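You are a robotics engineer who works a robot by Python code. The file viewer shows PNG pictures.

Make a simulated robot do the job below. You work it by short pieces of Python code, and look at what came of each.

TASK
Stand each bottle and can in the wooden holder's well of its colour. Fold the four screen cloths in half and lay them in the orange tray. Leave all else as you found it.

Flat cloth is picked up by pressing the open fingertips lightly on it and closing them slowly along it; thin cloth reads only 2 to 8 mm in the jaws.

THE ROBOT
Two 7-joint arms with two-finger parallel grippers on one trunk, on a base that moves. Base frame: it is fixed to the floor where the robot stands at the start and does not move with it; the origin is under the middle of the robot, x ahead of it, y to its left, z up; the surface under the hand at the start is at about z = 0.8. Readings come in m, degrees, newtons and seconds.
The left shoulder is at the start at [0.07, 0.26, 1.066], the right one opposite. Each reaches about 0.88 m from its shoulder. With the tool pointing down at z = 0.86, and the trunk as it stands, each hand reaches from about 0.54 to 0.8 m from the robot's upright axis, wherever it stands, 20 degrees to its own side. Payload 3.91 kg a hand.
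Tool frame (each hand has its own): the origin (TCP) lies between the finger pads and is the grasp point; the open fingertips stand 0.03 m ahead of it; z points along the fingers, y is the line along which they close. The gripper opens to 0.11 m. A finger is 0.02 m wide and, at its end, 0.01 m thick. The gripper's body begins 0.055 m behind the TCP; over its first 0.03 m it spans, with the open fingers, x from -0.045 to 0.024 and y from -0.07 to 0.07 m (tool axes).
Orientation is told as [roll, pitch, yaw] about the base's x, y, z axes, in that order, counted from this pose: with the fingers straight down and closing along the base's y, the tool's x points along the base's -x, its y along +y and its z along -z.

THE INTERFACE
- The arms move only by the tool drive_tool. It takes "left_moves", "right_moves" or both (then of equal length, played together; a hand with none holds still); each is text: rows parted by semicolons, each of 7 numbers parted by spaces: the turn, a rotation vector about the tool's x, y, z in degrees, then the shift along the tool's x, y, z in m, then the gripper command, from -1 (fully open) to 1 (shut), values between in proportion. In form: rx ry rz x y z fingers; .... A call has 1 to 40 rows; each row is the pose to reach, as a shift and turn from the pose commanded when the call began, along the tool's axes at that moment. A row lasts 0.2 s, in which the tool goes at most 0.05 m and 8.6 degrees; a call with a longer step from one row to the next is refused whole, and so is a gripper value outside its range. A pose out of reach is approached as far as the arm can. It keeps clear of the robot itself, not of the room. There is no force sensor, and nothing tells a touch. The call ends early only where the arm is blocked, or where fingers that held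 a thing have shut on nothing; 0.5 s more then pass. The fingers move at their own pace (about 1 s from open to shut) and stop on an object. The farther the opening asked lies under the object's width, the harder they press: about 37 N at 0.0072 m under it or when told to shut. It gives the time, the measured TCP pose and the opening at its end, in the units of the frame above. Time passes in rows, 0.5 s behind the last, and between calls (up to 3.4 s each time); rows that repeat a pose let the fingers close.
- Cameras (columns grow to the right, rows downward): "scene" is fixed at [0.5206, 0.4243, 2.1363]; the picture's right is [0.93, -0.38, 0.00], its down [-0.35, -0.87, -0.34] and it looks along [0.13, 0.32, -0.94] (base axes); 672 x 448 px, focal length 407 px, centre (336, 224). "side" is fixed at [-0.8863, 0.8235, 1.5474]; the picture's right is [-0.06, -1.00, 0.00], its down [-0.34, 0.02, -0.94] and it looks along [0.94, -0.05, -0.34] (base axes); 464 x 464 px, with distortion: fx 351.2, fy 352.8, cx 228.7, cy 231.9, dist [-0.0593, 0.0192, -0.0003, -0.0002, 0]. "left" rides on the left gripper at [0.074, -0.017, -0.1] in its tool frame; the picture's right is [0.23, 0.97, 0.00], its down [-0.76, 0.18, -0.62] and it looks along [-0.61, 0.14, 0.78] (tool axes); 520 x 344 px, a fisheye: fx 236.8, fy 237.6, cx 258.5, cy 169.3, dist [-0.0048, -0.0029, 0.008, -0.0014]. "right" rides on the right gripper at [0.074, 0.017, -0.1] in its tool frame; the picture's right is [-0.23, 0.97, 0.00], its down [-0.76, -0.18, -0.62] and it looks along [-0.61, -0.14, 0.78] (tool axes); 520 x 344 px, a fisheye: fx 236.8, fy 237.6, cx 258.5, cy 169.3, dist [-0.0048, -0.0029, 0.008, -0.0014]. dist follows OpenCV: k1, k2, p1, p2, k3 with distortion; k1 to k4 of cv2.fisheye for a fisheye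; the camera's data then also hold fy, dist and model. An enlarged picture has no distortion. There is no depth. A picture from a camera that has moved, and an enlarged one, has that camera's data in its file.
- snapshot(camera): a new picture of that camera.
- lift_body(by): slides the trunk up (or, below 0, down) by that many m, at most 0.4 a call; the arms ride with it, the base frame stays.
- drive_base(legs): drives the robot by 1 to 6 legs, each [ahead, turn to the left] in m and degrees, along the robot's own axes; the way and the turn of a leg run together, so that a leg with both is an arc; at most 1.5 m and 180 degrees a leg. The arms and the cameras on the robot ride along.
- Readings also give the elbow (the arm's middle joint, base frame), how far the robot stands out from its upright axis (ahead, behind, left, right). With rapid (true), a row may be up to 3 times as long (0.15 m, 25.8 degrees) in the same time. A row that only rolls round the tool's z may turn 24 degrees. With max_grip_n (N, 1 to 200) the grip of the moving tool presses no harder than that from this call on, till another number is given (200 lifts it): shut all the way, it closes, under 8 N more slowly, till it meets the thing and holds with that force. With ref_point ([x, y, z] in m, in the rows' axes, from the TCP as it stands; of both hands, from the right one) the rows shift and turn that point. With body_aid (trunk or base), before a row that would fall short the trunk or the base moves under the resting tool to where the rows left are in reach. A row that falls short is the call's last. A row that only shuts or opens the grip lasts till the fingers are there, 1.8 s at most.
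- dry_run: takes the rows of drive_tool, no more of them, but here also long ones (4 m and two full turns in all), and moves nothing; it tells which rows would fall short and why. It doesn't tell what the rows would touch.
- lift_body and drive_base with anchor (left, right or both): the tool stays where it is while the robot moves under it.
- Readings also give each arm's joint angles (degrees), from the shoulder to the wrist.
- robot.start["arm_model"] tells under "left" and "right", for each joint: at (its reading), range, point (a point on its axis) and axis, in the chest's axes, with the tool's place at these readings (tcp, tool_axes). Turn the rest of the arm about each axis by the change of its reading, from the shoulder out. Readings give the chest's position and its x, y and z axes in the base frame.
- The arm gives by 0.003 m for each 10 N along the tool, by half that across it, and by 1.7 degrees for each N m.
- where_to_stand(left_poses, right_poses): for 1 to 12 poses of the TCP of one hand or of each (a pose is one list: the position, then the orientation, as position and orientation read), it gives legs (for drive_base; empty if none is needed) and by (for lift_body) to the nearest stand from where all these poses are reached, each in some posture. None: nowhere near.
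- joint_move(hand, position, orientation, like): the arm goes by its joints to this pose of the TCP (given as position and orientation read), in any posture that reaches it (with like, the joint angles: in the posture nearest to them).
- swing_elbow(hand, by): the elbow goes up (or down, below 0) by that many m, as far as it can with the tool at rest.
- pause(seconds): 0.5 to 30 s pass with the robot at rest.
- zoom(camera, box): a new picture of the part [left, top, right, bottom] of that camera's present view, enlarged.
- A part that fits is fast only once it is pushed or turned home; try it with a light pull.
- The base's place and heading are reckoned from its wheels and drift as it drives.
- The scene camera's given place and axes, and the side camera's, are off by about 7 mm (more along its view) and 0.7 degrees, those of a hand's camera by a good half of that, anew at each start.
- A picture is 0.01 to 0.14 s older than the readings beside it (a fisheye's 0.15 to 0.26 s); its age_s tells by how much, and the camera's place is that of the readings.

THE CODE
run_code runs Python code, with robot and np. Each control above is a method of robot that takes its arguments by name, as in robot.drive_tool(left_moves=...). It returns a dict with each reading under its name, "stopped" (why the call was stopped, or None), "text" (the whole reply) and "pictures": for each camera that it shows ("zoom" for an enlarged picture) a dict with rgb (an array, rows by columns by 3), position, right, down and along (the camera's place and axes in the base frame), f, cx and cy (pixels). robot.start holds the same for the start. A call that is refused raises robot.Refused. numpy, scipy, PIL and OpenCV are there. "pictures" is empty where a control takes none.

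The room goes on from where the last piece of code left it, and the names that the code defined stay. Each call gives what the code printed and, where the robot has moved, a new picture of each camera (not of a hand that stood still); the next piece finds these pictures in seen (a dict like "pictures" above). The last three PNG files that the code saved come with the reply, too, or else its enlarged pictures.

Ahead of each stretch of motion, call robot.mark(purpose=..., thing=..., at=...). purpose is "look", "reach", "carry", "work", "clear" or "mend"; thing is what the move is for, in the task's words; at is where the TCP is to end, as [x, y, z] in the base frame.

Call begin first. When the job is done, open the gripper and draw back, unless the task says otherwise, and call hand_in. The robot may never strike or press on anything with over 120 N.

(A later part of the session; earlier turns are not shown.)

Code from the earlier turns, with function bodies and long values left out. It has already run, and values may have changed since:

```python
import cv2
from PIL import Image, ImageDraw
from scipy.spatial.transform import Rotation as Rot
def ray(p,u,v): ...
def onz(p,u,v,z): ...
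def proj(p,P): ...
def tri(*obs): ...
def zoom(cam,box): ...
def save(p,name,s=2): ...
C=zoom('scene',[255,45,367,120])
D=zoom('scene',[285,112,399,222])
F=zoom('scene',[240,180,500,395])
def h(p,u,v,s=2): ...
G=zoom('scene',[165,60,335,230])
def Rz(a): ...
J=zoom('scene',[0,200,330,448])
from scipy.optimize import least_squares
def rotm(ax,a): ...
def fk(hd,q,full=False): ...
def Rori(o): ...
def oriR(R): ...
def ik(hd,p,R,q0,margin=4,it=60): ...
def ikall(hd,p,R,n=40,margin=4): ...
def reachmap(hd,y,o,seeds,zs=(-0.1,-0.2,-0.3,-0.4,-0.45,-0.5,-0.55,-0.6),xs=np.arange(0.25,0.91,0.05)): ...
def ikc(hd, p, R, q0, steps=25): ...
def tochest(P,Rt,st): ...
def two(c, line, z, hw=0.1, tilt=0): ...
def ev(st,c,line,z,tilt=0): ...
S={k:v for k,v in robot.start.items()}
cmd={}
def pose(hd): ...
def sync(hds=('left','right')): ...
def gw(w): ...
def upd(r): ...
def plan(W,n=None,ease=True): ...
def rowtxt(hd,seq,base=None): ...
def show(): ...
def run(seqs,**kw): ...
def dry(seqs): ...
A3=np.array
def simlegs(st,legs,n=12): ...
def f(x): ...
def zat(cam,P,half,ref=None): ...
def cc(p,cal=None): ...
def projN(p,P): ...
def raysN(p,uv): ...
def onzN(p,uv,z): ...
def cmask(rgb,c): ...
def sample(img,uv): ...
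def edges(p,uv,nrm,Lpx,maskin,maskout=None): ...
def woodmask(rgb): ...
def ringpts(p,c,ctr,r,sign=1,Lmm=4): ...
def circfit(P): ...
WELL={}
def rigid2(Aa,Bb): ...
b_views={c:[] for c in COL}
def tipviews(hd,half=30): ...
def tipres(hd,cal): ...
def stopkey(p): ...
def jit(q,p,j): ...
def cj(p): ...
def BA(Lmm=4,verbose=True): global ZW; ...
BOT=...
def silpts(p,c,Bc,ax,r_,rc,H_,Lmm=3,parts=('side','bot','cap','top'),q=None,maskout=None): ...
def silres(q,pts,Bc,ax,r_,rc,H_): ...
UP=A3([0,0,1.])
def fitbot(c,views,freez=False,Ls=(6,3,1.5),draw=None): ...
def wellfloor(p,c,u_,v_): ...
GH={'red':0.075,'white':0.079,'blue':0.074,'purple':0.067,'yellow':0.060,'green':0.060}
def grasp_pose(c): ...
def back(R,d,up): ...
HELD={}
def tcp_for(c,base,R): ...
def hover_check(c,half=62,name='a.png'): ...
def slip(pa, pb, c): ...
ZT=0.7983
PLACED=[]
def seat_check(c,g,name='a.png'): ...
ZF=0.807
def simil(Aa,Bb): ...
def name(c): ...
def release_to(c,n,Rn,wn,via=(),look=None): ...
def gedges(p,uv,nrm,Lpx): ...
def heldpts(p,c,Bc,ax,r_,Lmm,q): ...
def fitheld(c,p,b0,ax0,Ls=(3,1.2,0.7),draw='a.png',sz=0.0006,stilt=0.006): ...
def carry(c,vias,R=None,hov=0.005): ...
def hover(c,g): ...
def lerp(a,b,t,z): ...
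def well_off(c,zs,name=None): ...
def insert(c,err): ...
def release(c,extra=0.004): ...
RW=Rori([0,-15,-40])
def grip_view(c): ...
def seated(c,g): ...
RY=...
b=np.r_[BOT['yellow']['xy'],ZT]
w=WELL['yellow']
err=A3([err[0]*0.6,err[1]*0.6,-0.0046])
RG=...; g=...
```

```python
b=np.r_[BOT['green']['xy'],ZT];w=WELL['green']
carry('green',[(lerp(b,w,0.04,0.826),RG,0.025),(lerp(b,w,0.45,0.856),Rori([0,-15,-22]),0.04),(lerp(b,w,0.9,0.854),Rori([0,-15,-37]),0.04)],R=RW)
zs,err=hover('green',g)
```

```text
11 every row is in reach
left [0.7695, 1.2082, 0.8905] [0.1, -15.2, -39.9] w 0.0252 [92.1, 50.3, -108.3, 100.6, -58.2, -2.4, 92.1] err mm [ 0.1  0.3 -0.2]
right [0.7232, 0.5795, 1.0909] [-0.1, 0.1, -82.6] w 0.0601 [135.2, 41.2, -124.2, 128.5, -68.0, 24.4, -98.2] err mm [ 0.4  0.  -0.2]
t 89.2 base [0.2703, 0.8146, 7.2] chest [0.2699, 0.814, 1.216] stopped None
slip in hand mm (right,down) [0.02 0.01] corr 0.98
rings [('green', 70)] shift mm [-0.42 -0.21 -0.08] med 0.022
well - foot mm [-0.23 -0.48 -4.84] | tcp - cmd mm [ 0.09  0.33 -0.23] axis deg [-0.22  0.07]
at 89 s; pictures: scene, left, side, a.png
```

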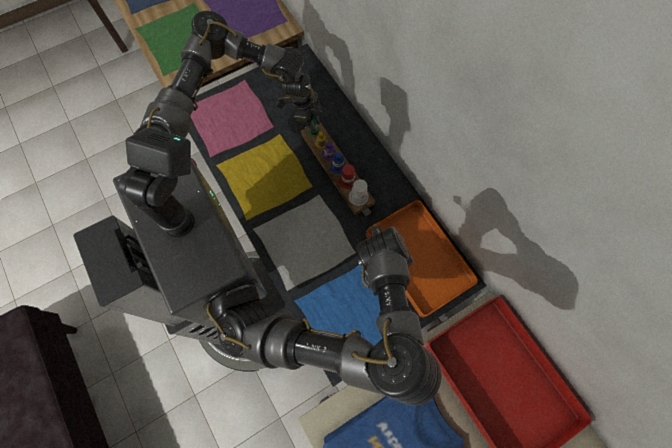

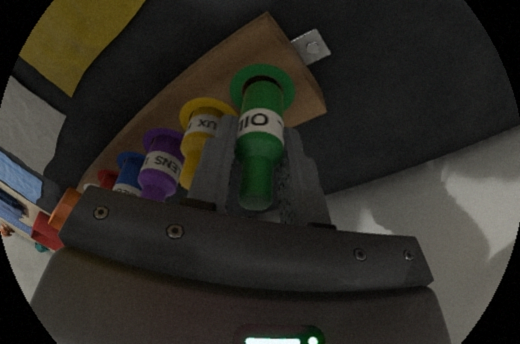

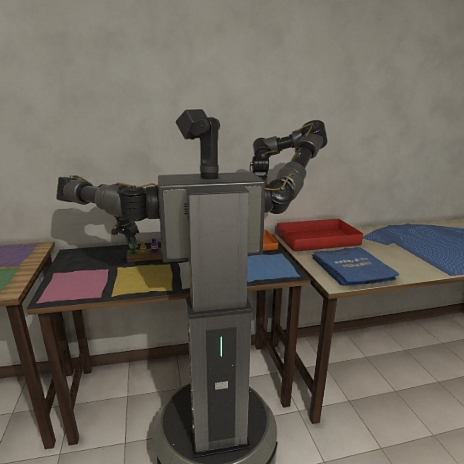

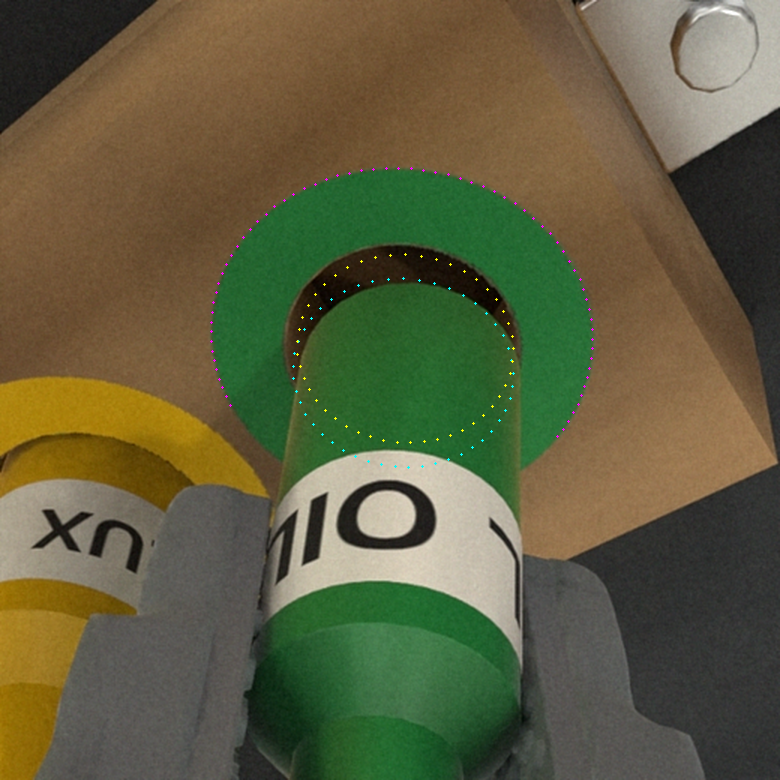

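```python
insert('green',err);print(seated('green',g))
# refit the scene camera to the hand-measured frame
obs3=[(D,448,163,WELL['green']),(D,506,248,WELL['yellow']),(D,571,343,WELL['purple']),(D,641,446,WELL['blue']),(D,721,561,WELL['red']),(D,808,689,WELL['white']),
(C,209,112,A3([0.7368,1.5531,ZT+0.0915])),(C,645,276,A3([0.8442,1.4466,ZT+0.0808])),(C,724,458,A3([0.8411,1.3709,ZT+0.081])),(C,992,564,A3([0.8952,1.2841,ZT+0.1062])),(C,305,539,A3([0.7045,1.3694,ZT+0.111])),(D,1011,435,A3([0.9238,0.9484,ZT+0.106]))]
def fixc(p,x):
    dR=Rot.from_rotvec(x[3:]).as_matrix();q=dict(p);q['position']=p['position']+x[:3]
    for k in('right','down','along'): q[k]=dR@p[k]
    return q
f=lambda x:np.r_[np.concatenate([(projN(fixc(p,x),P)[0]-[u_/2,v_/2])*1.5/p['f']/0.0006 for p,u_,v_,P in obs3]),x[:3]/0.012,x[3:]/0.012]
s=least_squares(f,np.zeros(6),x_scale=1e-3);XS=s.x;print(XS,np.round(s.fun,1))
ang2=np.arctan2(-(WELL['green']-WELL['white'])[0],(WELL['green']-WELL['white'])[1]);print(np.degrees(ang2))
def tf(P): return Rz(-ang2)@np.array(P)
def bf(P): return Rz(ang2)@np.array(P)
def sp(p,u_,v_,z): return onz(fixc(p,XS),u_/2,v_/2,z)
zc=ZT+0.004
CL={'pink':[sp(G,319,250,zc),sp(G,645,105,zc),sp(G,798,352,zc),sp(G,463,513,zc)],
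'yellow':[sp(G,495,555,zc),sp(G,829,391,zc),sp(G,1001,666,zc),sp(G,654,845,zc)],
'white':[sp(F,184,205,zc),sp(F,460,60,zc),sp(F,612,303,zc),sp(F,328,463,zc)],
'blue':[sp(F,357,503,zc),sp(F,643,341,zc),sp(F,818,615,zc),sp(F,519,796,zc)]}
for k,v in CL.items(): print(k,[tf(p)[:2] for p in v],tf(np.mean(v,0)))
print('tray',[tf(sp(F,a,b,ZT+0.04))[:2] for a,b in((872,80),(652,212),(890,578),(1128,422))])
print('wall',tf(sp(D,1165,482,ZT)),'table',tf(sp(F,519,860,ZT)),tf(sp(G,273,243,ZT)),'beige',tf(sp(J,1078,792,0.8)),'base',tf([0.2703,0.8146,0]),'wells',tf(WELL['white']),tf(WELL['green']))
ref=robot.snapshot(camera='right')['pictures']['right']
t1=zat('right',bf([1.0,0.49,0.82]),105,ref);t2=zat('right',bf([0.70,0.45,0.80]),110,ref);save(t1,'a.png');save(t2,'c.png')
```

```text
left [0.7695, 1.207, 0.8658] [0.1, -15.3, -39.9] w 0.0252 [88.9, 49.7, -108.5, 98.9, -55.7, -4.0, 90.5] err mm [ 0.3 -0.4  0.2]
right [0.7232, 0.5791, 1.0908] [-0.1, 0.1, -82.6] w 0.0601 [135.2, 41.2, -124.2, 128.5, -68.0, 24.4, -98.2] err mm [ 0.4 -0.4 -0.3]
t 91.0 base [0.2703, 0.8146, 7.2] chest [0.2699, 0.8136, 1.216] stopped None
slip in hand mm (right,down) [0.02 0.03] corr 0.974
foot [0.7689 1.207  0.8071]
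True
[ 0.0009 -0.0153  0.0052 -0.0046  0.002  -0.0126] [-1.   0.4 -0.6  0.3 -0.4  0.   0.4  0.3 -0.2  0.1  0.6 -0.1  0.9 -1.4  0.2 -0.1  0.2  0.4 -0.9  0.   0.3  0.9  0.4 -0.8  0.1 -1.3  0.4 -0.4  0.2 -1. ]
8.81744137168367
pink [array([0.5729, 1.4532]), array([0.8379, 1.443 ]), array([0.8324, 1.191 ]), array([0.5682, 1.199 ])] [0.7029 1.3215 0.8023]
yellow [array([0.5728, 1.1572]), array([0.8358, 1.1507]), array([0.831 , 0.8985]), array([0.568 , 0.9067])] [0.7019 1.0283 0.8023]
white [array([0.5715, 0.866 ]), array([0.8353, 0.8586]), array([0.8304, 0.6073]), array([0.5681, 0.6145])] [0.7013 0.7366 0.8023]
blue [array([0.5721, 0.575 ]), array([0.8346, 0.5672]), array([0.8317, 0.3148]), array([0.5675, 0.3236])] [0.7015 0.4451 0.8023]
tray [array([1.112 , 0.6486]), array([0.8923, 0.6472]), array([0.8867, 0.3089]), array([1.1137, 0.3088])]
wall [1.1449 0.7795 0.7983] table [0.5444 0.2857 0.7983] [0.5464 1.4801 0.7983] beige [0.4078 0.2626 0.8   ] base [0.392  0.7635 0.    ] wells [0.9451 0.7685 0.8271] [0.9451 1.0758 0.8271]
at 91 s; pictures: scene, left, side, b.png, a.png, c.png
```

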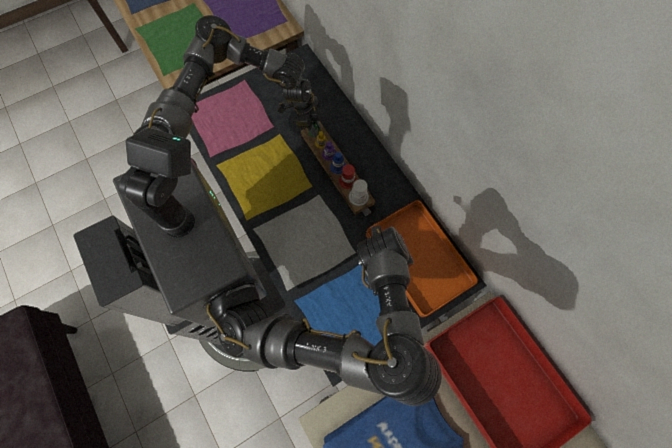

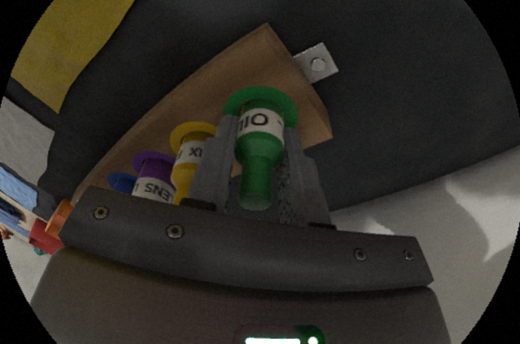

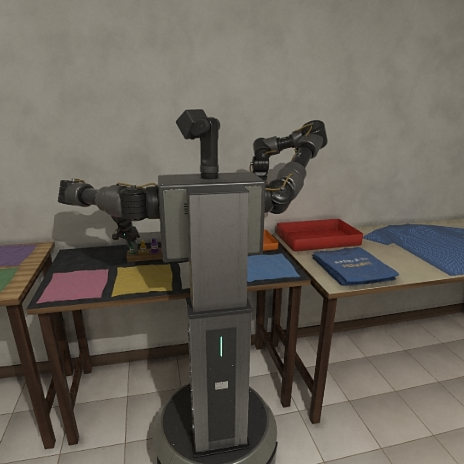

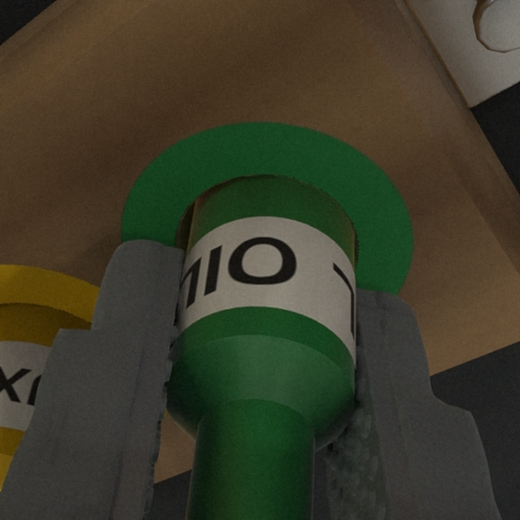

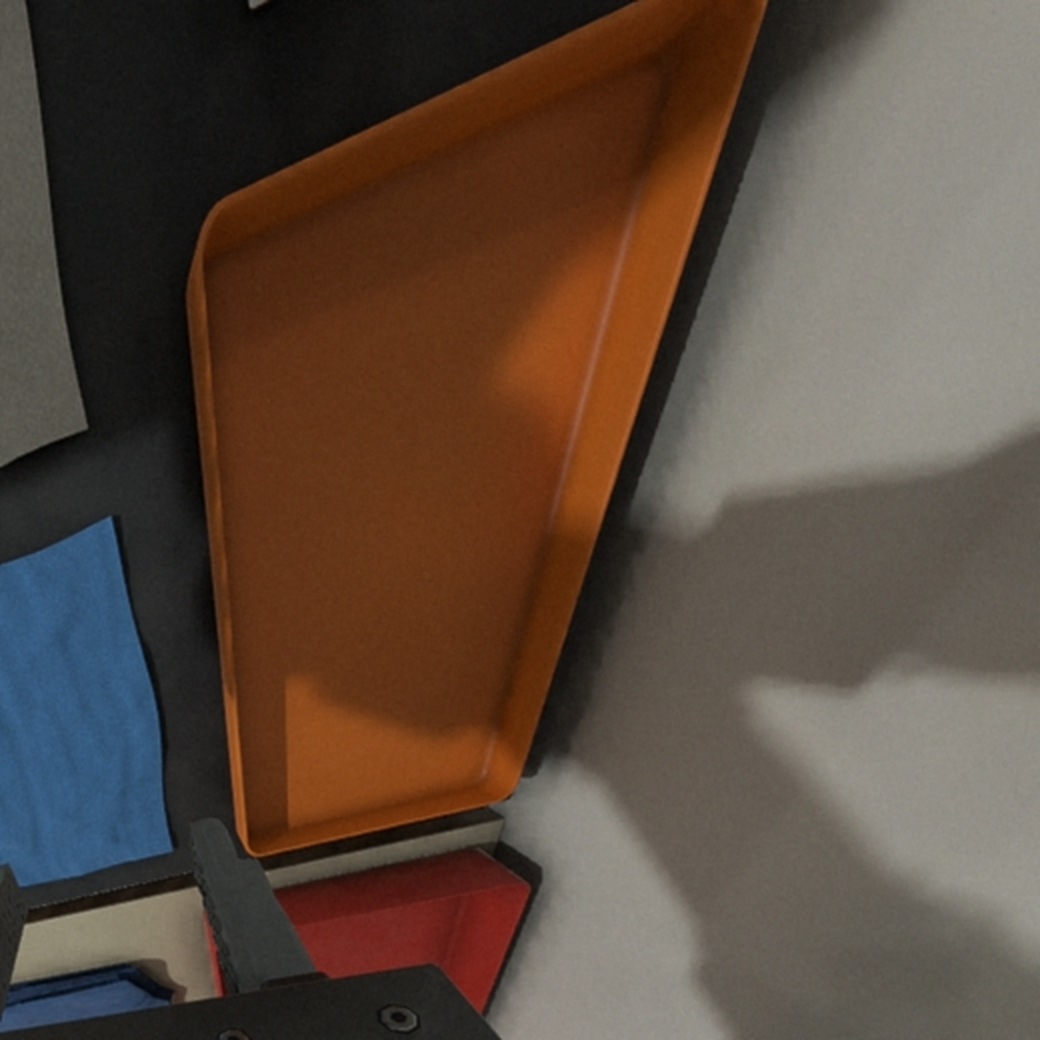

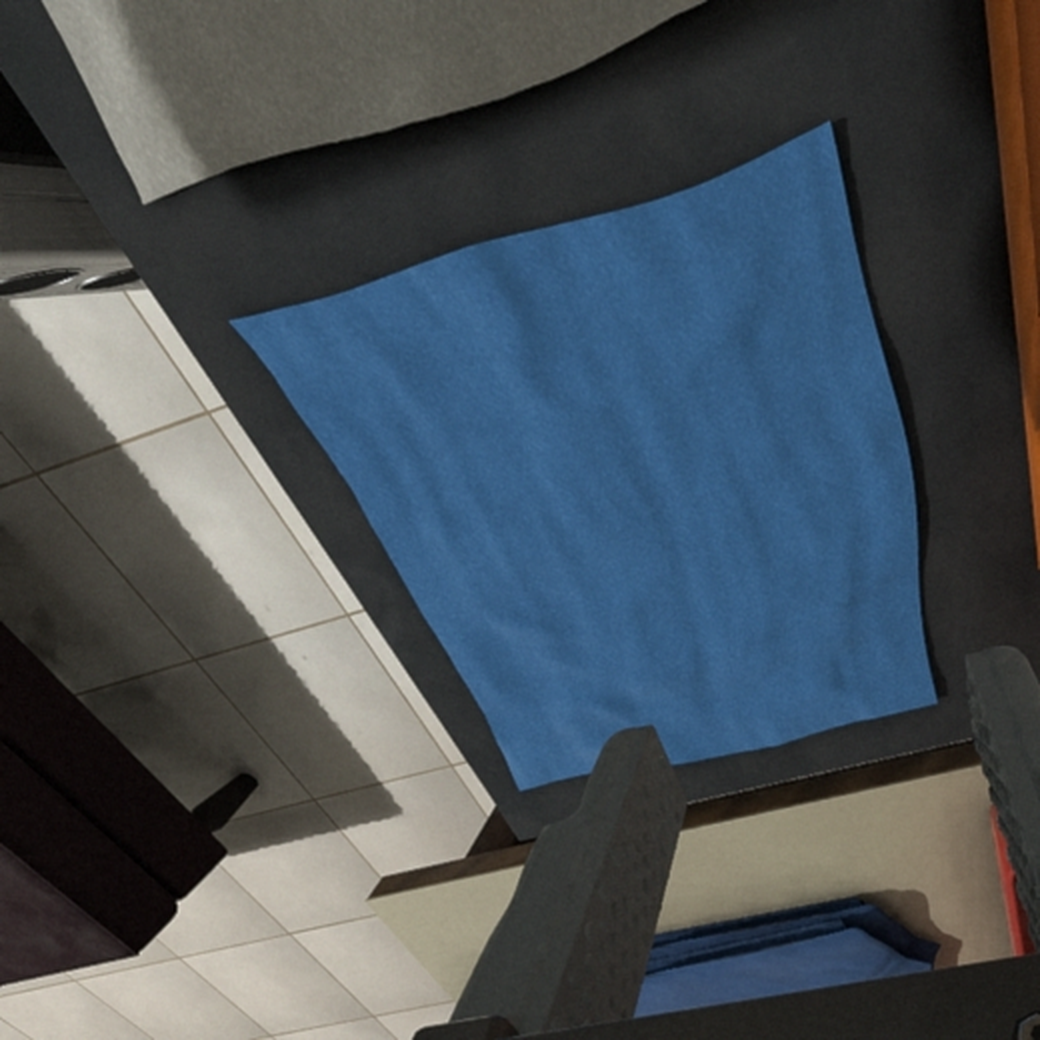

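```python
PLACED.append('green')
def two(c,line,z,hw=0.1025,tilt=0):
    # table frame; both hands have their cameras on the left
    d=A3([np.cos(np.radians(line)),np.sin(np.radians(line))]);Rl=Rz(np.radians(line-90));Tt=Rot.from_euler('y',-tilt,degrees=True).as_matrix()
    R=Rl@Tt@Rori([0,0,-90]);tip=R[:,2]*0.03   # z is the fingertips' height
    return (np.r_[np.array(c)+hw*d,z]-tip,R),(np.r_[np.array(c)-hw*d,z]-tip,R)
qUL=A3([100,10,-115,95,-57,0,70.]);qUR=A3([100,10,-115,95,-57,0,-110.])
def ev(st,c,line,z,tilt=0):
    s='';mm=99
    for hd,(P,Rt),q0 in zip(('left','right'),two(c,line,z,tilt=tilt),(qUL,qUR)):
        p,R=tochest(P,Rt,st);q,e,mg=ikc(hd,p,R,q0,12);s+=f' | {np.round(q).astype(int)} e={e:.3f} m={mg:.0f}';mm=min(mm,mg if e<1e-3 else -100*e)
    return mm,s
tray=[((1.06,0.478),0.97,20),((1.055,0.478),0.905,25),((0.955,0.478),0.812,35),((0.92,0.478),0.88,30)]
for u0,v0 in((0.392,0.7635),(0.44,0.75),(0.48,0.735),(0.44,0.70)):
  for zs_ in(1.216,1.28):
    print((u0,v0,zs_),[(hh,[round(ev((u0,v0,hh,zs_),c,90,z,t)[0]) for c,z,t in tray]) for hh in(-8,-14,-20,-26)])
for zs_ in(1.216,1.28):
    for c,z in(((0.701,0.737),0.86),((0.701,0.737),0.8),((0.73,0.73),0.9),((0.76,0.72),0.97)): print(zs_,c,z,ev((0.392,0.7635,-1.6,zs_),c,90,z))
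```

```text
(0.392, 0.7635, 1.216) [(-8, [-2, 2, 4, 2]), (-14, [5, 8, 7, 5]), (-20, [16, 16, 11, 10]), (-26, [13, 20, 13, 15])]
(0.392, 0.7635, 1.28) [(-8, [-1, 4, 8, 2]), (-14, [4, 8, 11, 5]), (-20, [16, 17, 13, 10]), (-26, [12, 19, 13, 14])]
(0.44, 0.75, 1.216) [(-8, [2, 3, 2, -1]), (-14, [10, 11, 4, 3]), (-20, [18, 18, 7, 6]), (-26, [19, 19, 10, 11])]
(0.44, 0.75, 1.28) [(-8, [2, 4, 8, 0]), (-14, [11, 11, 7, 3]), (-20, [19, 18, 9, 7]), (-26, [20, 18, 10, 11])]
(0.48, 0.735, 1.216) [(-8, [6, 6, -1, -2]), (-14, [13, 12, 2, 2]), (-20, [20, 18, 4, 3]), (-26, [20, 19, 7, 7])]
(0.48, 0.735, 1.28) [(-8, [6, 6, 2, -1]), (-14, [13, 12, 3, 2]), (-20, [19, 18, 6, 4]), (-26, [21, 18, 7, 6])]
(0.44, 0.7, 1.216) [(-8, [11, 11, 4, 3]), (-14, [18, 18, 8, 7]), (-20, [21, 21, 11, 11]), (-26, [20, 19, 9, 13])]
(0.44, 0.7, 1.28) [(-8, [11, 11, 8, 4]), (-14, [18, 18, 10, 7]), (-20, [22, 20, 11, 11]), (-26, [21, 21, 10, 13])]
1.216 (0.701, 0.737) 0.86 (5.322766840076213, ' | [ 101    0 -120  136  -60  -13  131] e=0.000 m=8 | [ 102    6 -123  139  -59  -15  -56] e=0.000 m=5')
1.216 (0.701, 0.737) 0.8 (11.970478668246443, ' | [  91    0 -124  129  -62  -20  125] e=0.000 m=15 | [  92    6 -126  132  -61  -22  -62] e=0.000 m=12')
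1.216 (0.73, 0.73) 0.9 (6.762174086881174, ' | [ 109    2 -118  133  -57   -4  127] e=0.000 m=11 | [ 109   10 -122  137  -57   -6  -61] e=0.000 m=7')
1.216 (0.76, 0.72) 0.97 (8.92816778339099, ' | [ 119    6 -114  130  -56   10  122] e=0.000 m=14 | [ 120   15 -119  135  -56    8  -67] e=0.000 m=9')
1.28 (0.701, 0.737) 0.86 (12.480435017033187, ' | [  91    0 -124  129  -62  -20  125] e=0.000 m=15 | [  91    6 -126  132  -61  -22  -62] e=0.000 m=12')
1.28 (0.701, 0.737) 0.8 (19.90424895842925, ' | [  80    3 -124  120  -64  -26  116] e=0.000 m=20 | [  80    9 -126  123  -63  -28  -71] e=0.000 m=21')
1.28 (0.73, 0.73) 0.9 (12.133439842520687, ' | [  98    2 -122  128  -59  -12  122] e=0.000 m=16 | [  97   10 -123  132  -61  -15  -66] e=0.000 m=12')
1.28 (0.76, 0.72) 0.97 (11.328333722582755, ' | [ 109    4 -118  127  -58    0  121] e=0.000 m=17 | [ 110   14 -122  133  -57   -2  -69] e=0.000 m=11')
at 91 s; pictures: none, as the robot has not moved
```

```python
REG={'R':Rz(ang2),'t':np.zeros(3)}
def t2b(P,R=None): 
    p=REG['R']@np.array(P)+REG['t'];return p if R is None else (p,REG['R']@R)
def b2t(p): return REG['R'].T@(np.array(p)-REG['t'])
CT={k:np.array([tf(p) for p in v]) for k,v in CL.items()}   # near-left, far-left, far-right, near-right
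def cloth_line(k,along_v=True):
    c=CT[k];ctr=c.mean(0)[:2]
    d=((c[0]+c[1])-(c[2]+c[3])) if along_v else ((c[0]+c[3])-(c[1]+c[2]))
    return ctr,np.degrees(np.arctan2(d[1],d[0]))%360
def both(c,line,z,tilt=0,hw=0.1025):
    (a,Ra),(b,Rb)=two(c,line,z,hw,tilt);return {'left':t2b(a,Ra),'right':t2b(b,Rb)}
def W2(items):
    return {hd:[(B_[hd][0],B_[hd][1],g_,v) for B_,g_,v in items] for hd in('left','right')}
def virt(B_,dh):
    # the pose as the arms would have it after the base turned by dh
    b=np.r_[S['robot x, y, heading'][:2],0];Ri=Rz(-np.radians(dh));return {hd:(b+Ri@(p-b),Ri@R) for hd,(p,R) in B_.items()}
cW,lW=cloth_line('white');print(cW,lW)
p0,R=cmd['left'];hv=both(cW+[0.012,0],lW,0.875)
seqL=[(p0+UP*0.07,R),(t2b([0.85,1.0,0.97]),REG['R']@Rori([0,-8,-65]))];seqR=[(cmd['right'][0]+[0,0,-0.001],cmd['right'][1]),(t2b([0.76,0.55,1.0]),cmd['right'][1])]
rest=[hv,both(cW,lW,0.80),both(cW+[0.01,0],lW,0.86),both(cW+[0.04,-0.005],lW,0.92),both(cW+[0.08,-0.02],lW,0.975)]
rest+=[virt(both(c,90,z,t),-22) for c,z,t in[((0.92,0.5),0.975,10),((1.0,0.48),0.975,15)]+tray]
sq={'left':[(p,R_,0) for p,R_ in seqL]+[(*B_['left'],0) for B_ in rest],'right':[(p,R_,0) for p,R_ in seqR]+[(*B_['right'],0) for B_ in rest]}
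print(dry(sq))
```

```text
[0.7013 0.7366] 89.05165885395742
every row is in reach
at 91 s; pictures: scene, side
```

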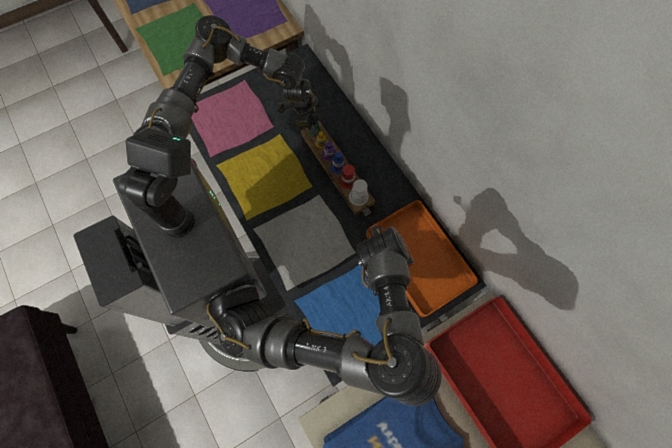

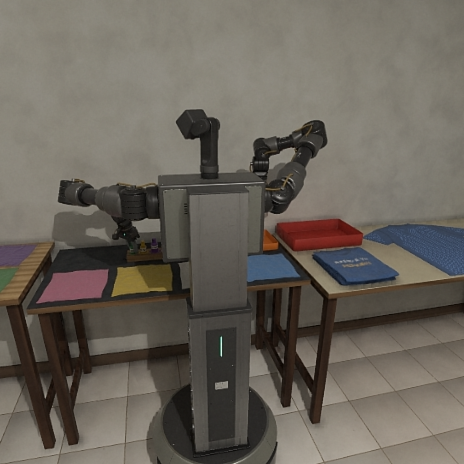

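```python
p0,R,w=release('green');up=ZF+BOT['green']['H']+0.041-p0[2]
run({'left':[(p0,R,gw(w))]+[(p0+back(R,0.012*k*k,up*k),R,gw(w)) for k in(0.15,0.55,1.0)]})
W0=0.05
robot.mark(purpose='reach',thing='white screen cloth',at=both(cW,lW,ZT)['left'][0].tolist())
hv=both(cW+[0.008,0],lW,0.87)
sq=plan({'left':[(t2b([0.85,1.04,0.955]),REG['R']@Rori([0,-9,-62]),gw(0.04),0.045),(*hv['left'],gw(W0),0.04)],
         'right':[(t2b([0.77,0.52,1.04]),cmd['right'][1],gw(0.055),0.045),(*hv['right'],gw(W0),0.04)]})
print(len(sq['left']),dry(sq));run(sq,max_grip_n=200);show()
```

```text
11 every row is in reach
left [0.5738, 0.9378, 0.8997] [0.1, 0.3, -82.2] w 0.0512 [96.2, 4.1, -111.2, 135.0, -71.0, -9.8, 128.7] err mm [-0.2 -0.4 -0.3]
right [0.6025, 0.7355, 0.8996] [0.1, 0.0, -82.2] w 0.05 [103.8, 6.3, -122.7, 138.3, -58.5, -12.7, -56.1] err mm [ 0.4  0.4 -0.4]
t 95.2 base [0.2702, 0.8146, 7.2] chest [0.2699, 0.8139, 1.2169] stopped None
at 95 s; pictures: scene, right, left, side
```

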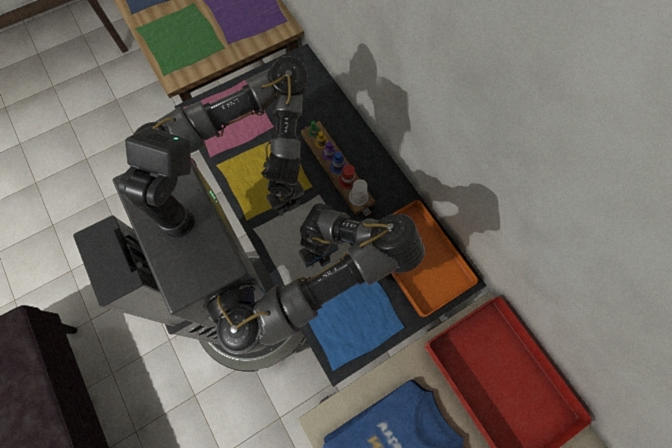

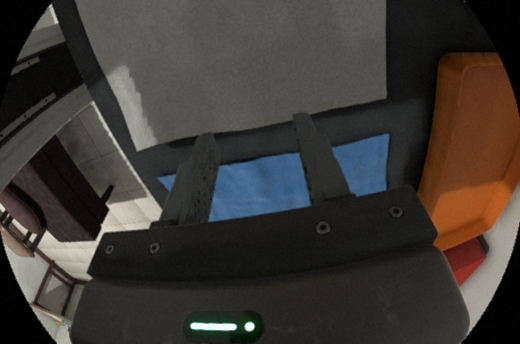

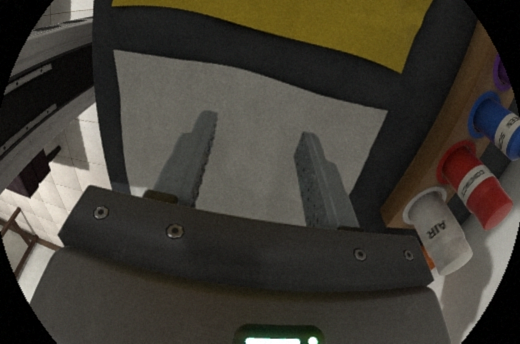

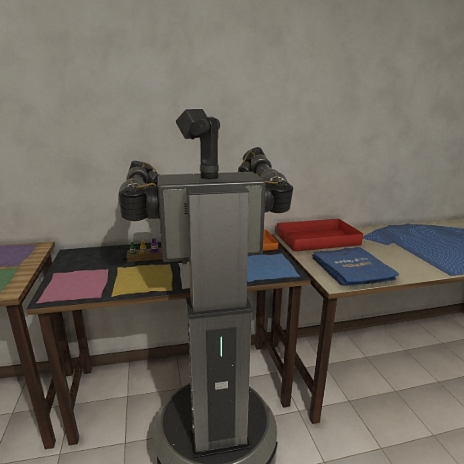

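```python
def projF(p,P):
    r=np.atleast_2d(P)-p['position'];x,y,z=r@p['right'],r@p['down'],r@p['along']
    if p.get('model')=='fisheye':
        rr=np.maximum(np.hypot(x,y),1e-9);t=np.arctan2(rr,z);k=p['dist'];td=t*(1+k[0]*t**2+k[1]*t**4+k[2]*t**6+k[3]*t**8)
        return np.c_[p['cx']+p['f']*td*x/rr,p['cy']+p['fy']*td*y/rr]
    return np.c_[p['cx']+p['f']*x/z,p['cy']+p['f']*y/z]
def snap(hd):
    p=dict(robot.snapshot(camera=hd)['pictures'][hd]);p['tool']=pose(hd);p['cam']=hd;return p
def ortho(p,ctr,z,half=0.2,n=500,world=False):
    # picture: up = +u (to the wall), left = +v
    g_=np.linspace(half,-half,n);U,V=np.meshgrid(ctr[0]+g_,ctr[1]+g_,indexing='ij');P=np.c_[U.ravel(),V.ravel(),np.full(n*n,z)]
    P=P@Rz(ang2).T if world else P@REG['R'].T+REG['t']
    uv=projF(fixc(p,XS) if world else cc(p),P).astype(np.float32).reshape(n,n,2)
    return cv2.remap(p['rgb'],uv[...,0],uv[...,1],cv2.INTER_CUBIC)
def o2p(P,ctr,half=0.2,n=500): return ((ctr[1]+half-P[1])/(2*half)*(n-1),(ctr[0]+half-P[0])/(2*half)*(n-1))
def p2o(x,y,ctr,half=0.2,n=500): return A3([ctr[0]+half-y/(n-1)*2*half,ctr[1]+half-x/(n-1)*2*half])
ZC=ZT+0.004
def find_corners(k,views,idx,rad=0.035):
    """cloth corner = extreme point of the cloth's colour near the predicted corner; returns table coords"""
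    ctr=CT[k].mean(0)[:2];out={};ims=[]
    for hd in('left','right'):
        o=ortho(views[hd],ctr,ZC);g_=cv2.GaussianBlur(o,(5,5),0).astype(float);im=Image.fromarray(np.clip(o*1.4,0,255).astype(np.uint8));d=ImageDraw.Draw(im)
        yy,xx=np.mgrid[:500,:500];val=g_.max(2)
        for i in idx[hd]:
            c=CT[k][i][:2];dr=(c-ctr)/np.linalg.norm(c-ctr);cx_,cy_=o2p(c,ctr);ix,iy=o2p(c-0.045*dr,ctr)
            win=np.hypot(xx-cx_,yy-cy_)<0.06/0.0008
            th_,_=cv2.threshold(val[win].astype(np.uint8),0,255,cv2.THRESH_OTSU);m=((val>th_)&win).astype(np.uint8)
            n_,lab=cv2.connectedComponents(m);m=lab==lab[int(iy),int(ix)]
            sc_=np.where(m,-(yy*dr[0]+xx*dr[1]),-1e9);j=np.unravel_index(np.argmax(sc_),sc_.shape);P=p2o(j[1],j[0],ctr)+0.0012*dr
            out[i]=P;d.ellipse([cx_-3,cy_-3,cx_+3,cy_+3],outline='red');d.ellipse([j[1]-2,j[0]-2,j[1]+2,j[0]+2],fill='lime')
        for h2 in('left','right'):
            x,y=o2p(b2t(pose(h2)[0]),ctr);d.line([x-6,y,x+6,y],fill='cyan');d.line([x,y-6,x,y+6],fill='cyan')
        ims.append(np.array(im))
    Image.fromarray(np.hstack(ims)).save('a.png')
    for i in sorted(out): print(i,out[i],'vs',CT[k][i][:2],'mm',np.round((out[i]-CT[k][i][:2])*1e3,1))
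    return out
V={hd:snap(hd) for hd in('left','right')};co=find_corners('white',V,{'left':(0,1),'right':(2,3)})
```

```text
0 [0.5734 0.8669] vs [0.5715 0.866 ] mm [2.  0.9]
1 [0.8357 0.8605] vs [0.8353 0.8586] mm [0.3 1.8]
2 [0.8308 0.6103] vs [0.8304 0.6073] mm [0.5 3. ]
3 [0.5004 0.5358] vs [0.5681 0.6145] mm [-67.7 -78.7]
at 95 s; pictures: a.png
```

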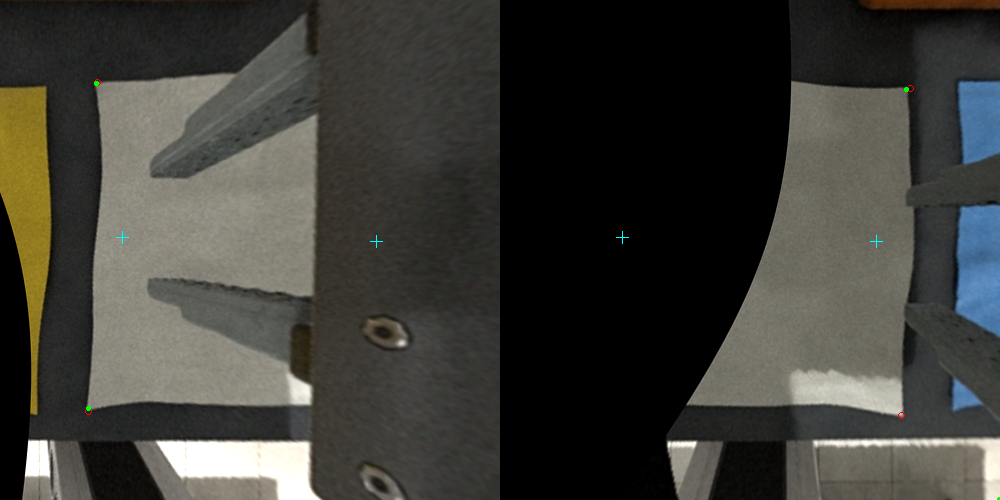

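```python
cW=cW+[0.002,0.0005]
sq=plan(W2([(both(cW,lW,0.815),None,0.025),(both(cW,lW,ZT-0.0003),None,0.007)]))
run(sq);show()
def look(P=None,half=75,out='a.png',gain=1.4):
    ims=[]
    for hd in('left','right'):
        p,R=pose(hd);z=zat(hd,p+R[:,2]*0.035 if P is None else P,half);ims.append(np.clip(z['rgb']*gain,0,255).astype(np.uint8))
    Image.fromarray(np.hstack(ims)).save(out)
look()
```

```text
left [0.5679, 0.9376, 0.8311] [0.0, 0.3, -82.1] w 0.0491 [86.0, 3.6, -117.1, 128.1, -70.5, -19.5, 122.6] err mm [-0.1 -0.1  3.1]
right [0.5964, 0.7349, 0.831] [0.0, -0.1, -82.2] w 0.0498 [93.1, 4.9, -128.4, 131.4, -57.6, -21.5, -61.4] err mm [0.3 0.2 3. ]
t 97.0 base [0.2703, 0.8146, 7.2] chest [0.2687, 0.8136, 1.2185] stopped None
at 97 s; pictures: scene, right, left, side, a.png
```

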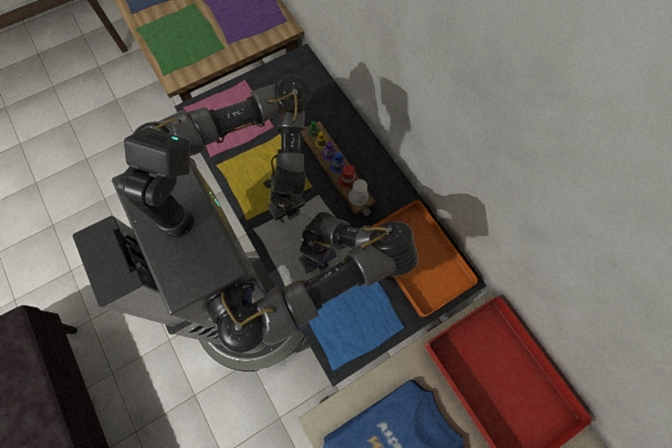

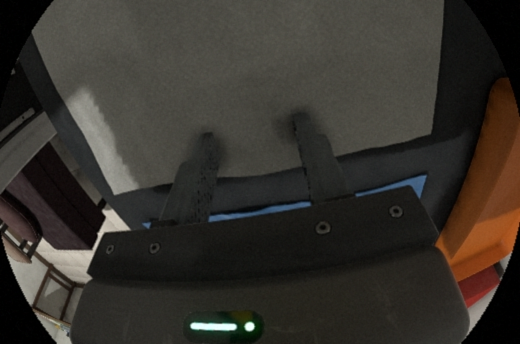

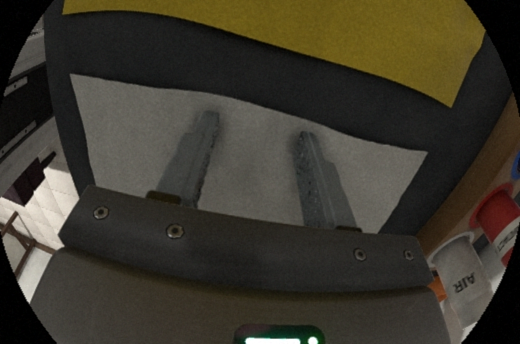

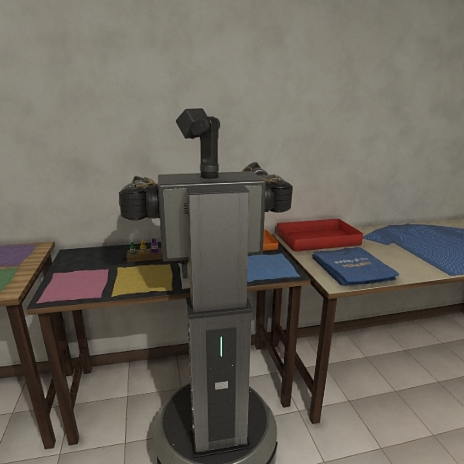

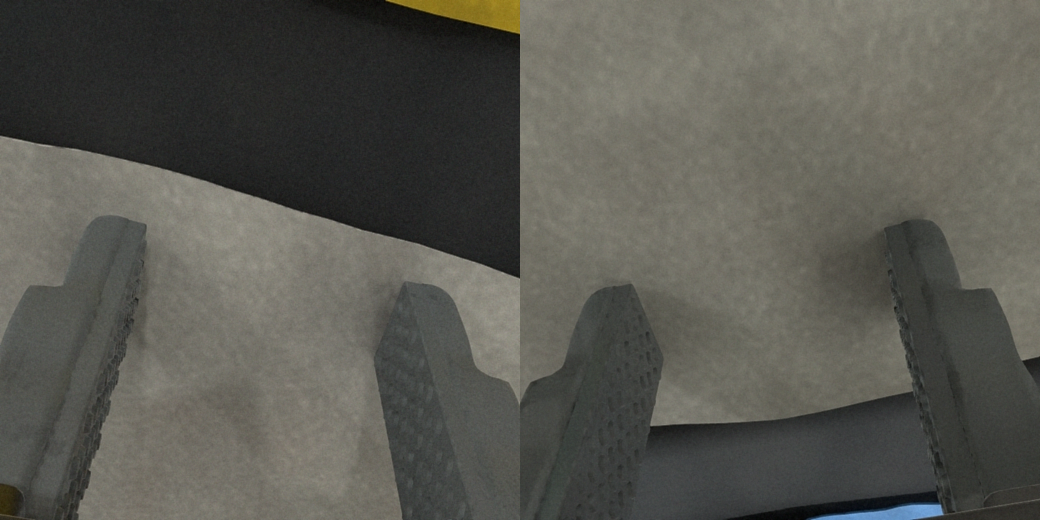

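```python
def close_rows(dz=0.0007):
    return {hd:[(cmd[hd][0]+UP*dz,cmd[hd][1],gw(w)) for w in(0.044,0.038,0.032,0.026,0.020,0.014,0.007,0.0)] for hd in('left','right')}
robot.mark(purpose='work',thing='white screen cloth',at=cmd['left'][0].tolist())
run(close_rows());show();look()
```

```text
STOPPED clock: 100.8
left_position: [0.5678, 0.9359, 0.8313]
left_orientation: [0.0, 0.3, -82.3]
left_width: 0.0074
left_joint angles: [86.1, 3.3, -117.0, 128.3, -70.6, -19.5, 123.0]
left_elbow: [0.681, 1.123, 1.178]
right_position: [0.5962, 0.7346, 0.8314]
right_orientation: [-0.2, 0.1, -82.4]
right_width: 0.0059
right_joint angles: [93.2, 5.1, -128.3, 131.7, -57.6, -21.4, -61.2]
right_elbow: [0.75, 0.603, 1.22]
left joints allow a turn about the tool's z of: [290.0, -50.0]
right joints allow a turn about the tool's z of: [230.0, -110.0]
trunk travel left (down, up): [-0.728, 0.212]
robot x, y, heading: [0.2703, 0.8146, 7.2]
stands out: [0.52, 0.28, 0.34, 0.35]
chest position: [0.2698, 0.8137, 1.218]
chest axes: [[0.9919, 0.1267, -0.0001], [-0.1267, 0.9919, 0.0], [0.0001, 0.0, 1.0]]
stopped in row 7 (left hand): the held thing left the tool; the commanded pose is now the measured one
left [0.5678, 0.9359, 0.8313] [0.0, 0.3, -82.3] w 0.0074 [86.1, 3.3, -117.0, 128.3, -70.6, -19.5, 123.0] err mm [-0.2 -1.8  2.6]
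right [0.5962, 0.7346, 0.8314] [-0.2, 0.1, -82.4] w 0.0059 [93.2, 5.1, -128.3, 131.7, -57.6, -21.4, -61.2] err mm [ 0.1 -0.1  2.7]
t 100.8 base [0.2703, 0.8146, 7.2] chest [0.2698, 0.8137, 1.218] stopped stopped in row 7 (left hand): the held thing left the tool; the commanded pose is now the measured one
at 101 s; pictures: scene, right, left, side, a.png
```

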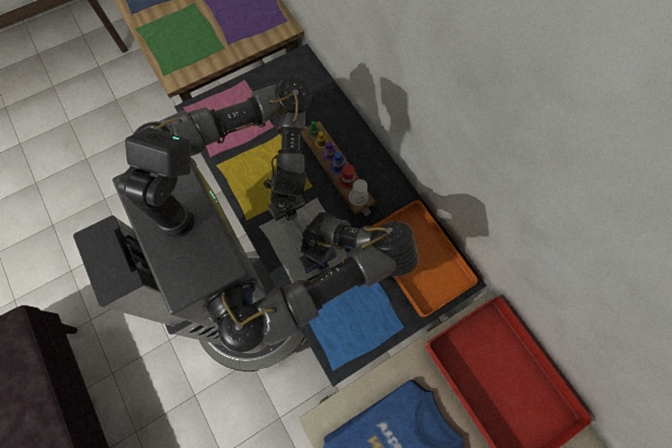

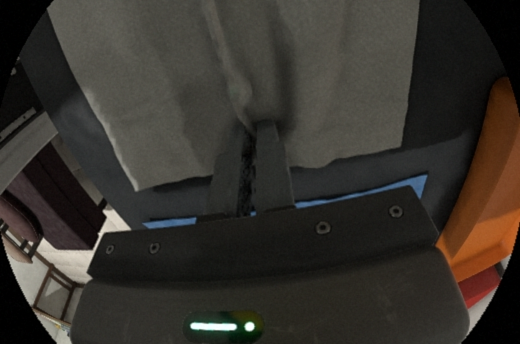

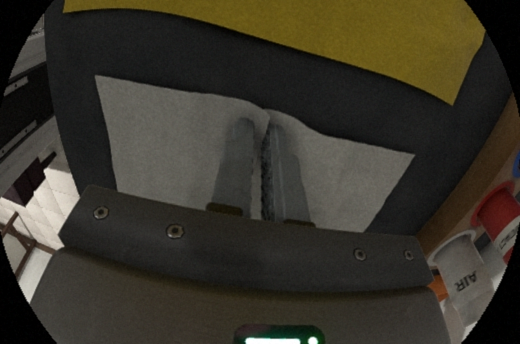

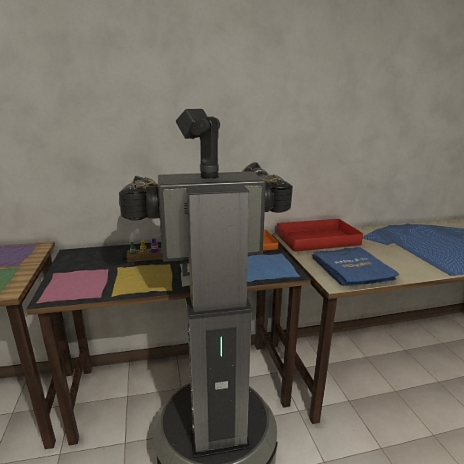

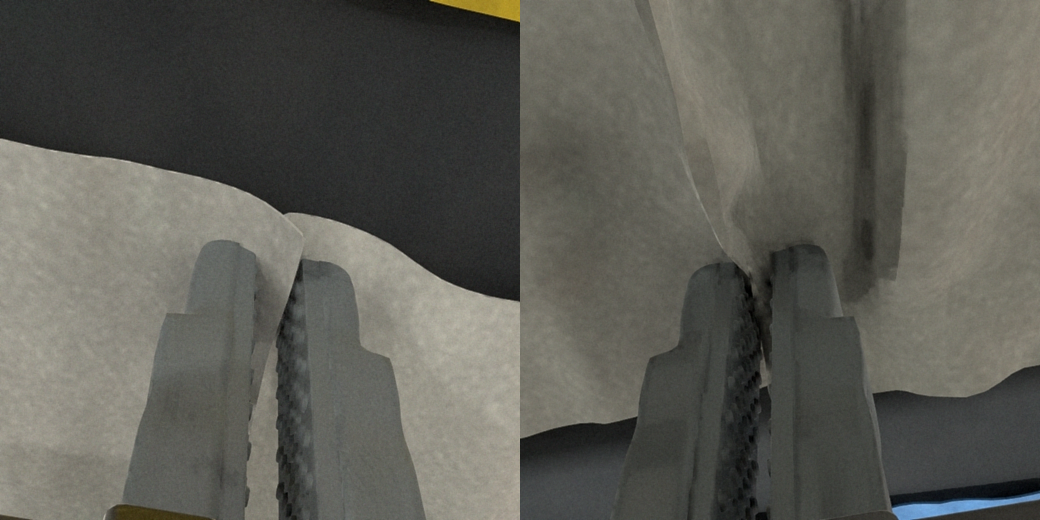

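```python
sync()
run({hd:[(cmd[hd][0],cmd[hd][1],1.0)] for hd in('left','right')});show();look(half=45,out='b.png')
V={hd:snap(hd) for hd in('left','right')}
def orthos(ctr,z,out='a.png',half=0.2,gain=1.4,marks=()):
    ims=[]
    for hd in('left','right'):
        im=Image.fromarray(np.clip(ortho(V[hd],ctr,z,half)*gain,0,255).astype(np.uint8));d=ImageDraw.Draw(im)
        for h2 in('left','right'):
            p,R=pose(h2);x,y=o2p(b2t(p+R[:,2]*0.03),ctr,half);d.line([x-6,y,x+6,y],fill='cyan');d.line([x,y-6,x,y+6],fill='cyan')
        for m in marks:
            x,y=o2p(m,ctr,half);d.ellipse([x-3,y-3,x+3,y+3],outline='red')
        ims.append(np.array(im))
    Image.fromarray(np.hstack(ims)).save(out)
orthos(cW,ZC,marks=CT['white'])
```

```text
left [0.5681, 0.9367, 0.8315] [0.0, 0.2, -82.3] w 0.002 [86.1, 3.5, -117.0, 128.3, -70.6, -19.6, 122.8] err mm [0.3 0.8 0.2]
right [0.5963, 0.7347, 0.8312] [-0.1, 0.1, -82.3] w 0.0021 [93.1, 5.1, -128.3, 131.6, -57.6, -21.5, -61.3] err mm [ 0.1  0.1 -0.2]
t 101.3 base [0.2703, 0.8146, 7.2] chest [0.2697, 0.8137, 1.2183] stopped None
at 101 s; pictures: scene, right, left, side, b.png, a.png
```

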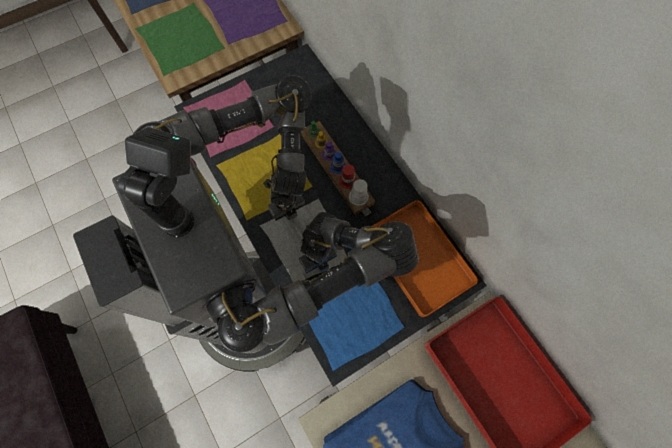

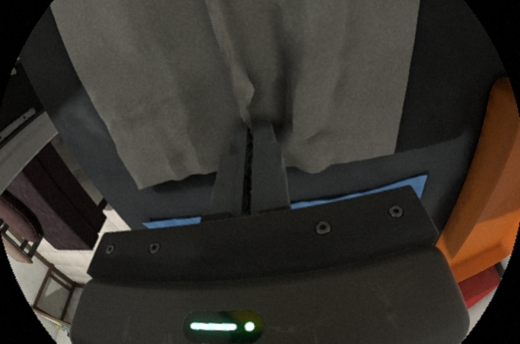

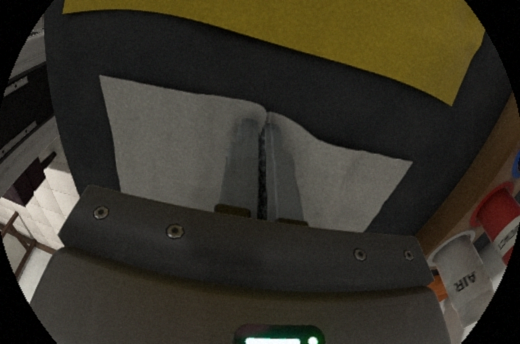

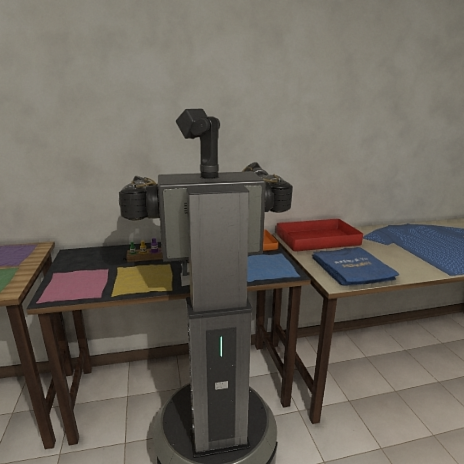

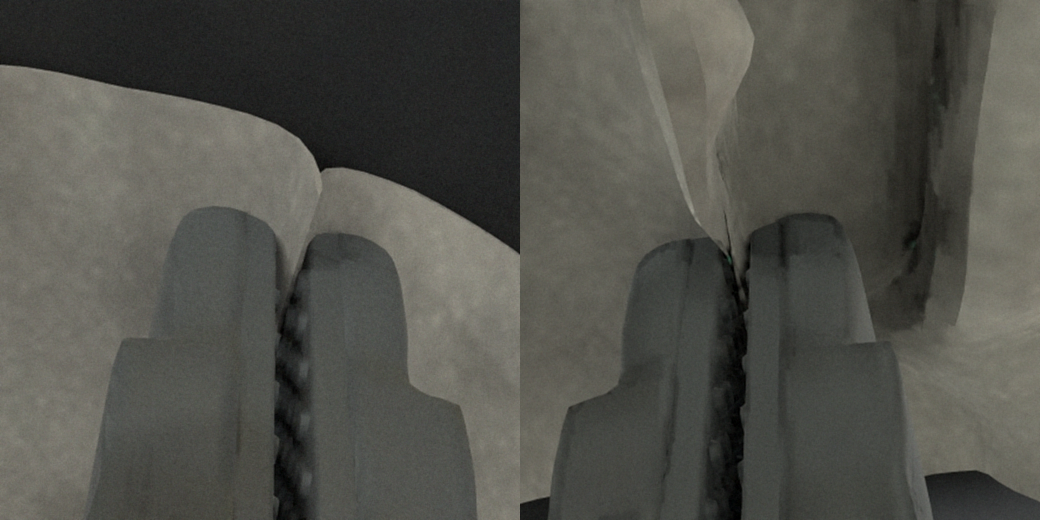

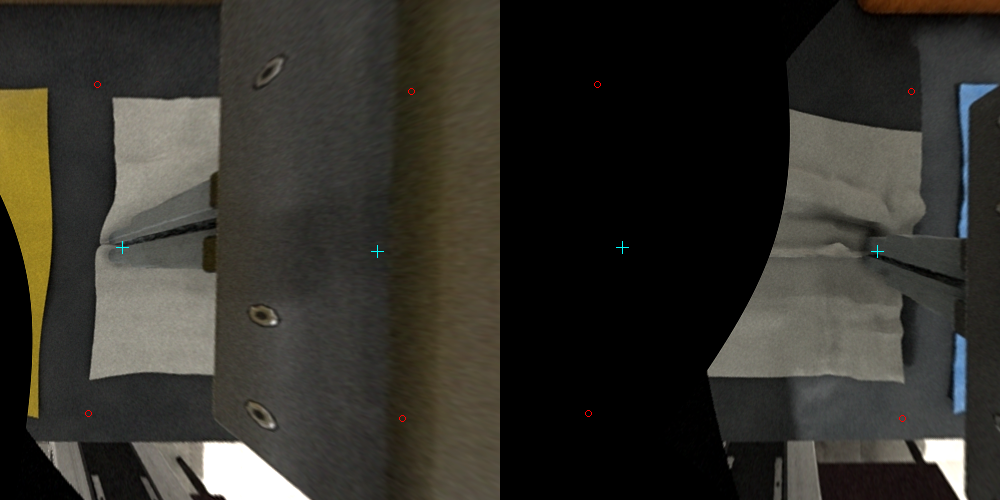

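```python
top=both(cW+[0.075,-0.02],lW,0.975)
robot.mark(purpose='work',thing='white screen cloth',at=top['left'][0].tolist())
sq=plan(W2([(both(cW+[0.002,0],lW,0.83),1.0,0.012),(both(cW+[0.025,-0.004],lW,0.905),1.0,0.025),(top,1.0,0.03)]))
run(sq);show()
def hang(out='a.png',half=110,dz=0.06):
    ims=[]
    for hd in('left','right'):
        p,R=pose(hd);z=zat(hd,p+R[:,2]*0.03-UP*dz,half);ims.append(np.clip(z['rgb']*1.3,0,255).astype(np.uint8))
    Image.fromarray(np.hstack(ims)).save(out)
hang()
```

```text
left [0.6457, 0.9308, 1.0052] [-0.3, -0.2, -82.2] w 0.002 [111.2, 9.2, -104.9, 125.0, -68.5, 10.9, 115.6] err mm [0.5 1.3 0.2]
right [0.6738, 0.7274, 1.0051] [-0.2, 0.1, -82.4] w 0.0021 [118.8, 17.3, -117.0, 131.6, -58.9, 9.5, -70.0] err mm [0.6 1.  0.1]
t 104.0 base [0.2703, 0.8146, 7.2] chest [0.2698, 0.8139, 1.2188] stopped None
at 105 s; pictures: scene, right, left, side, a.png
```

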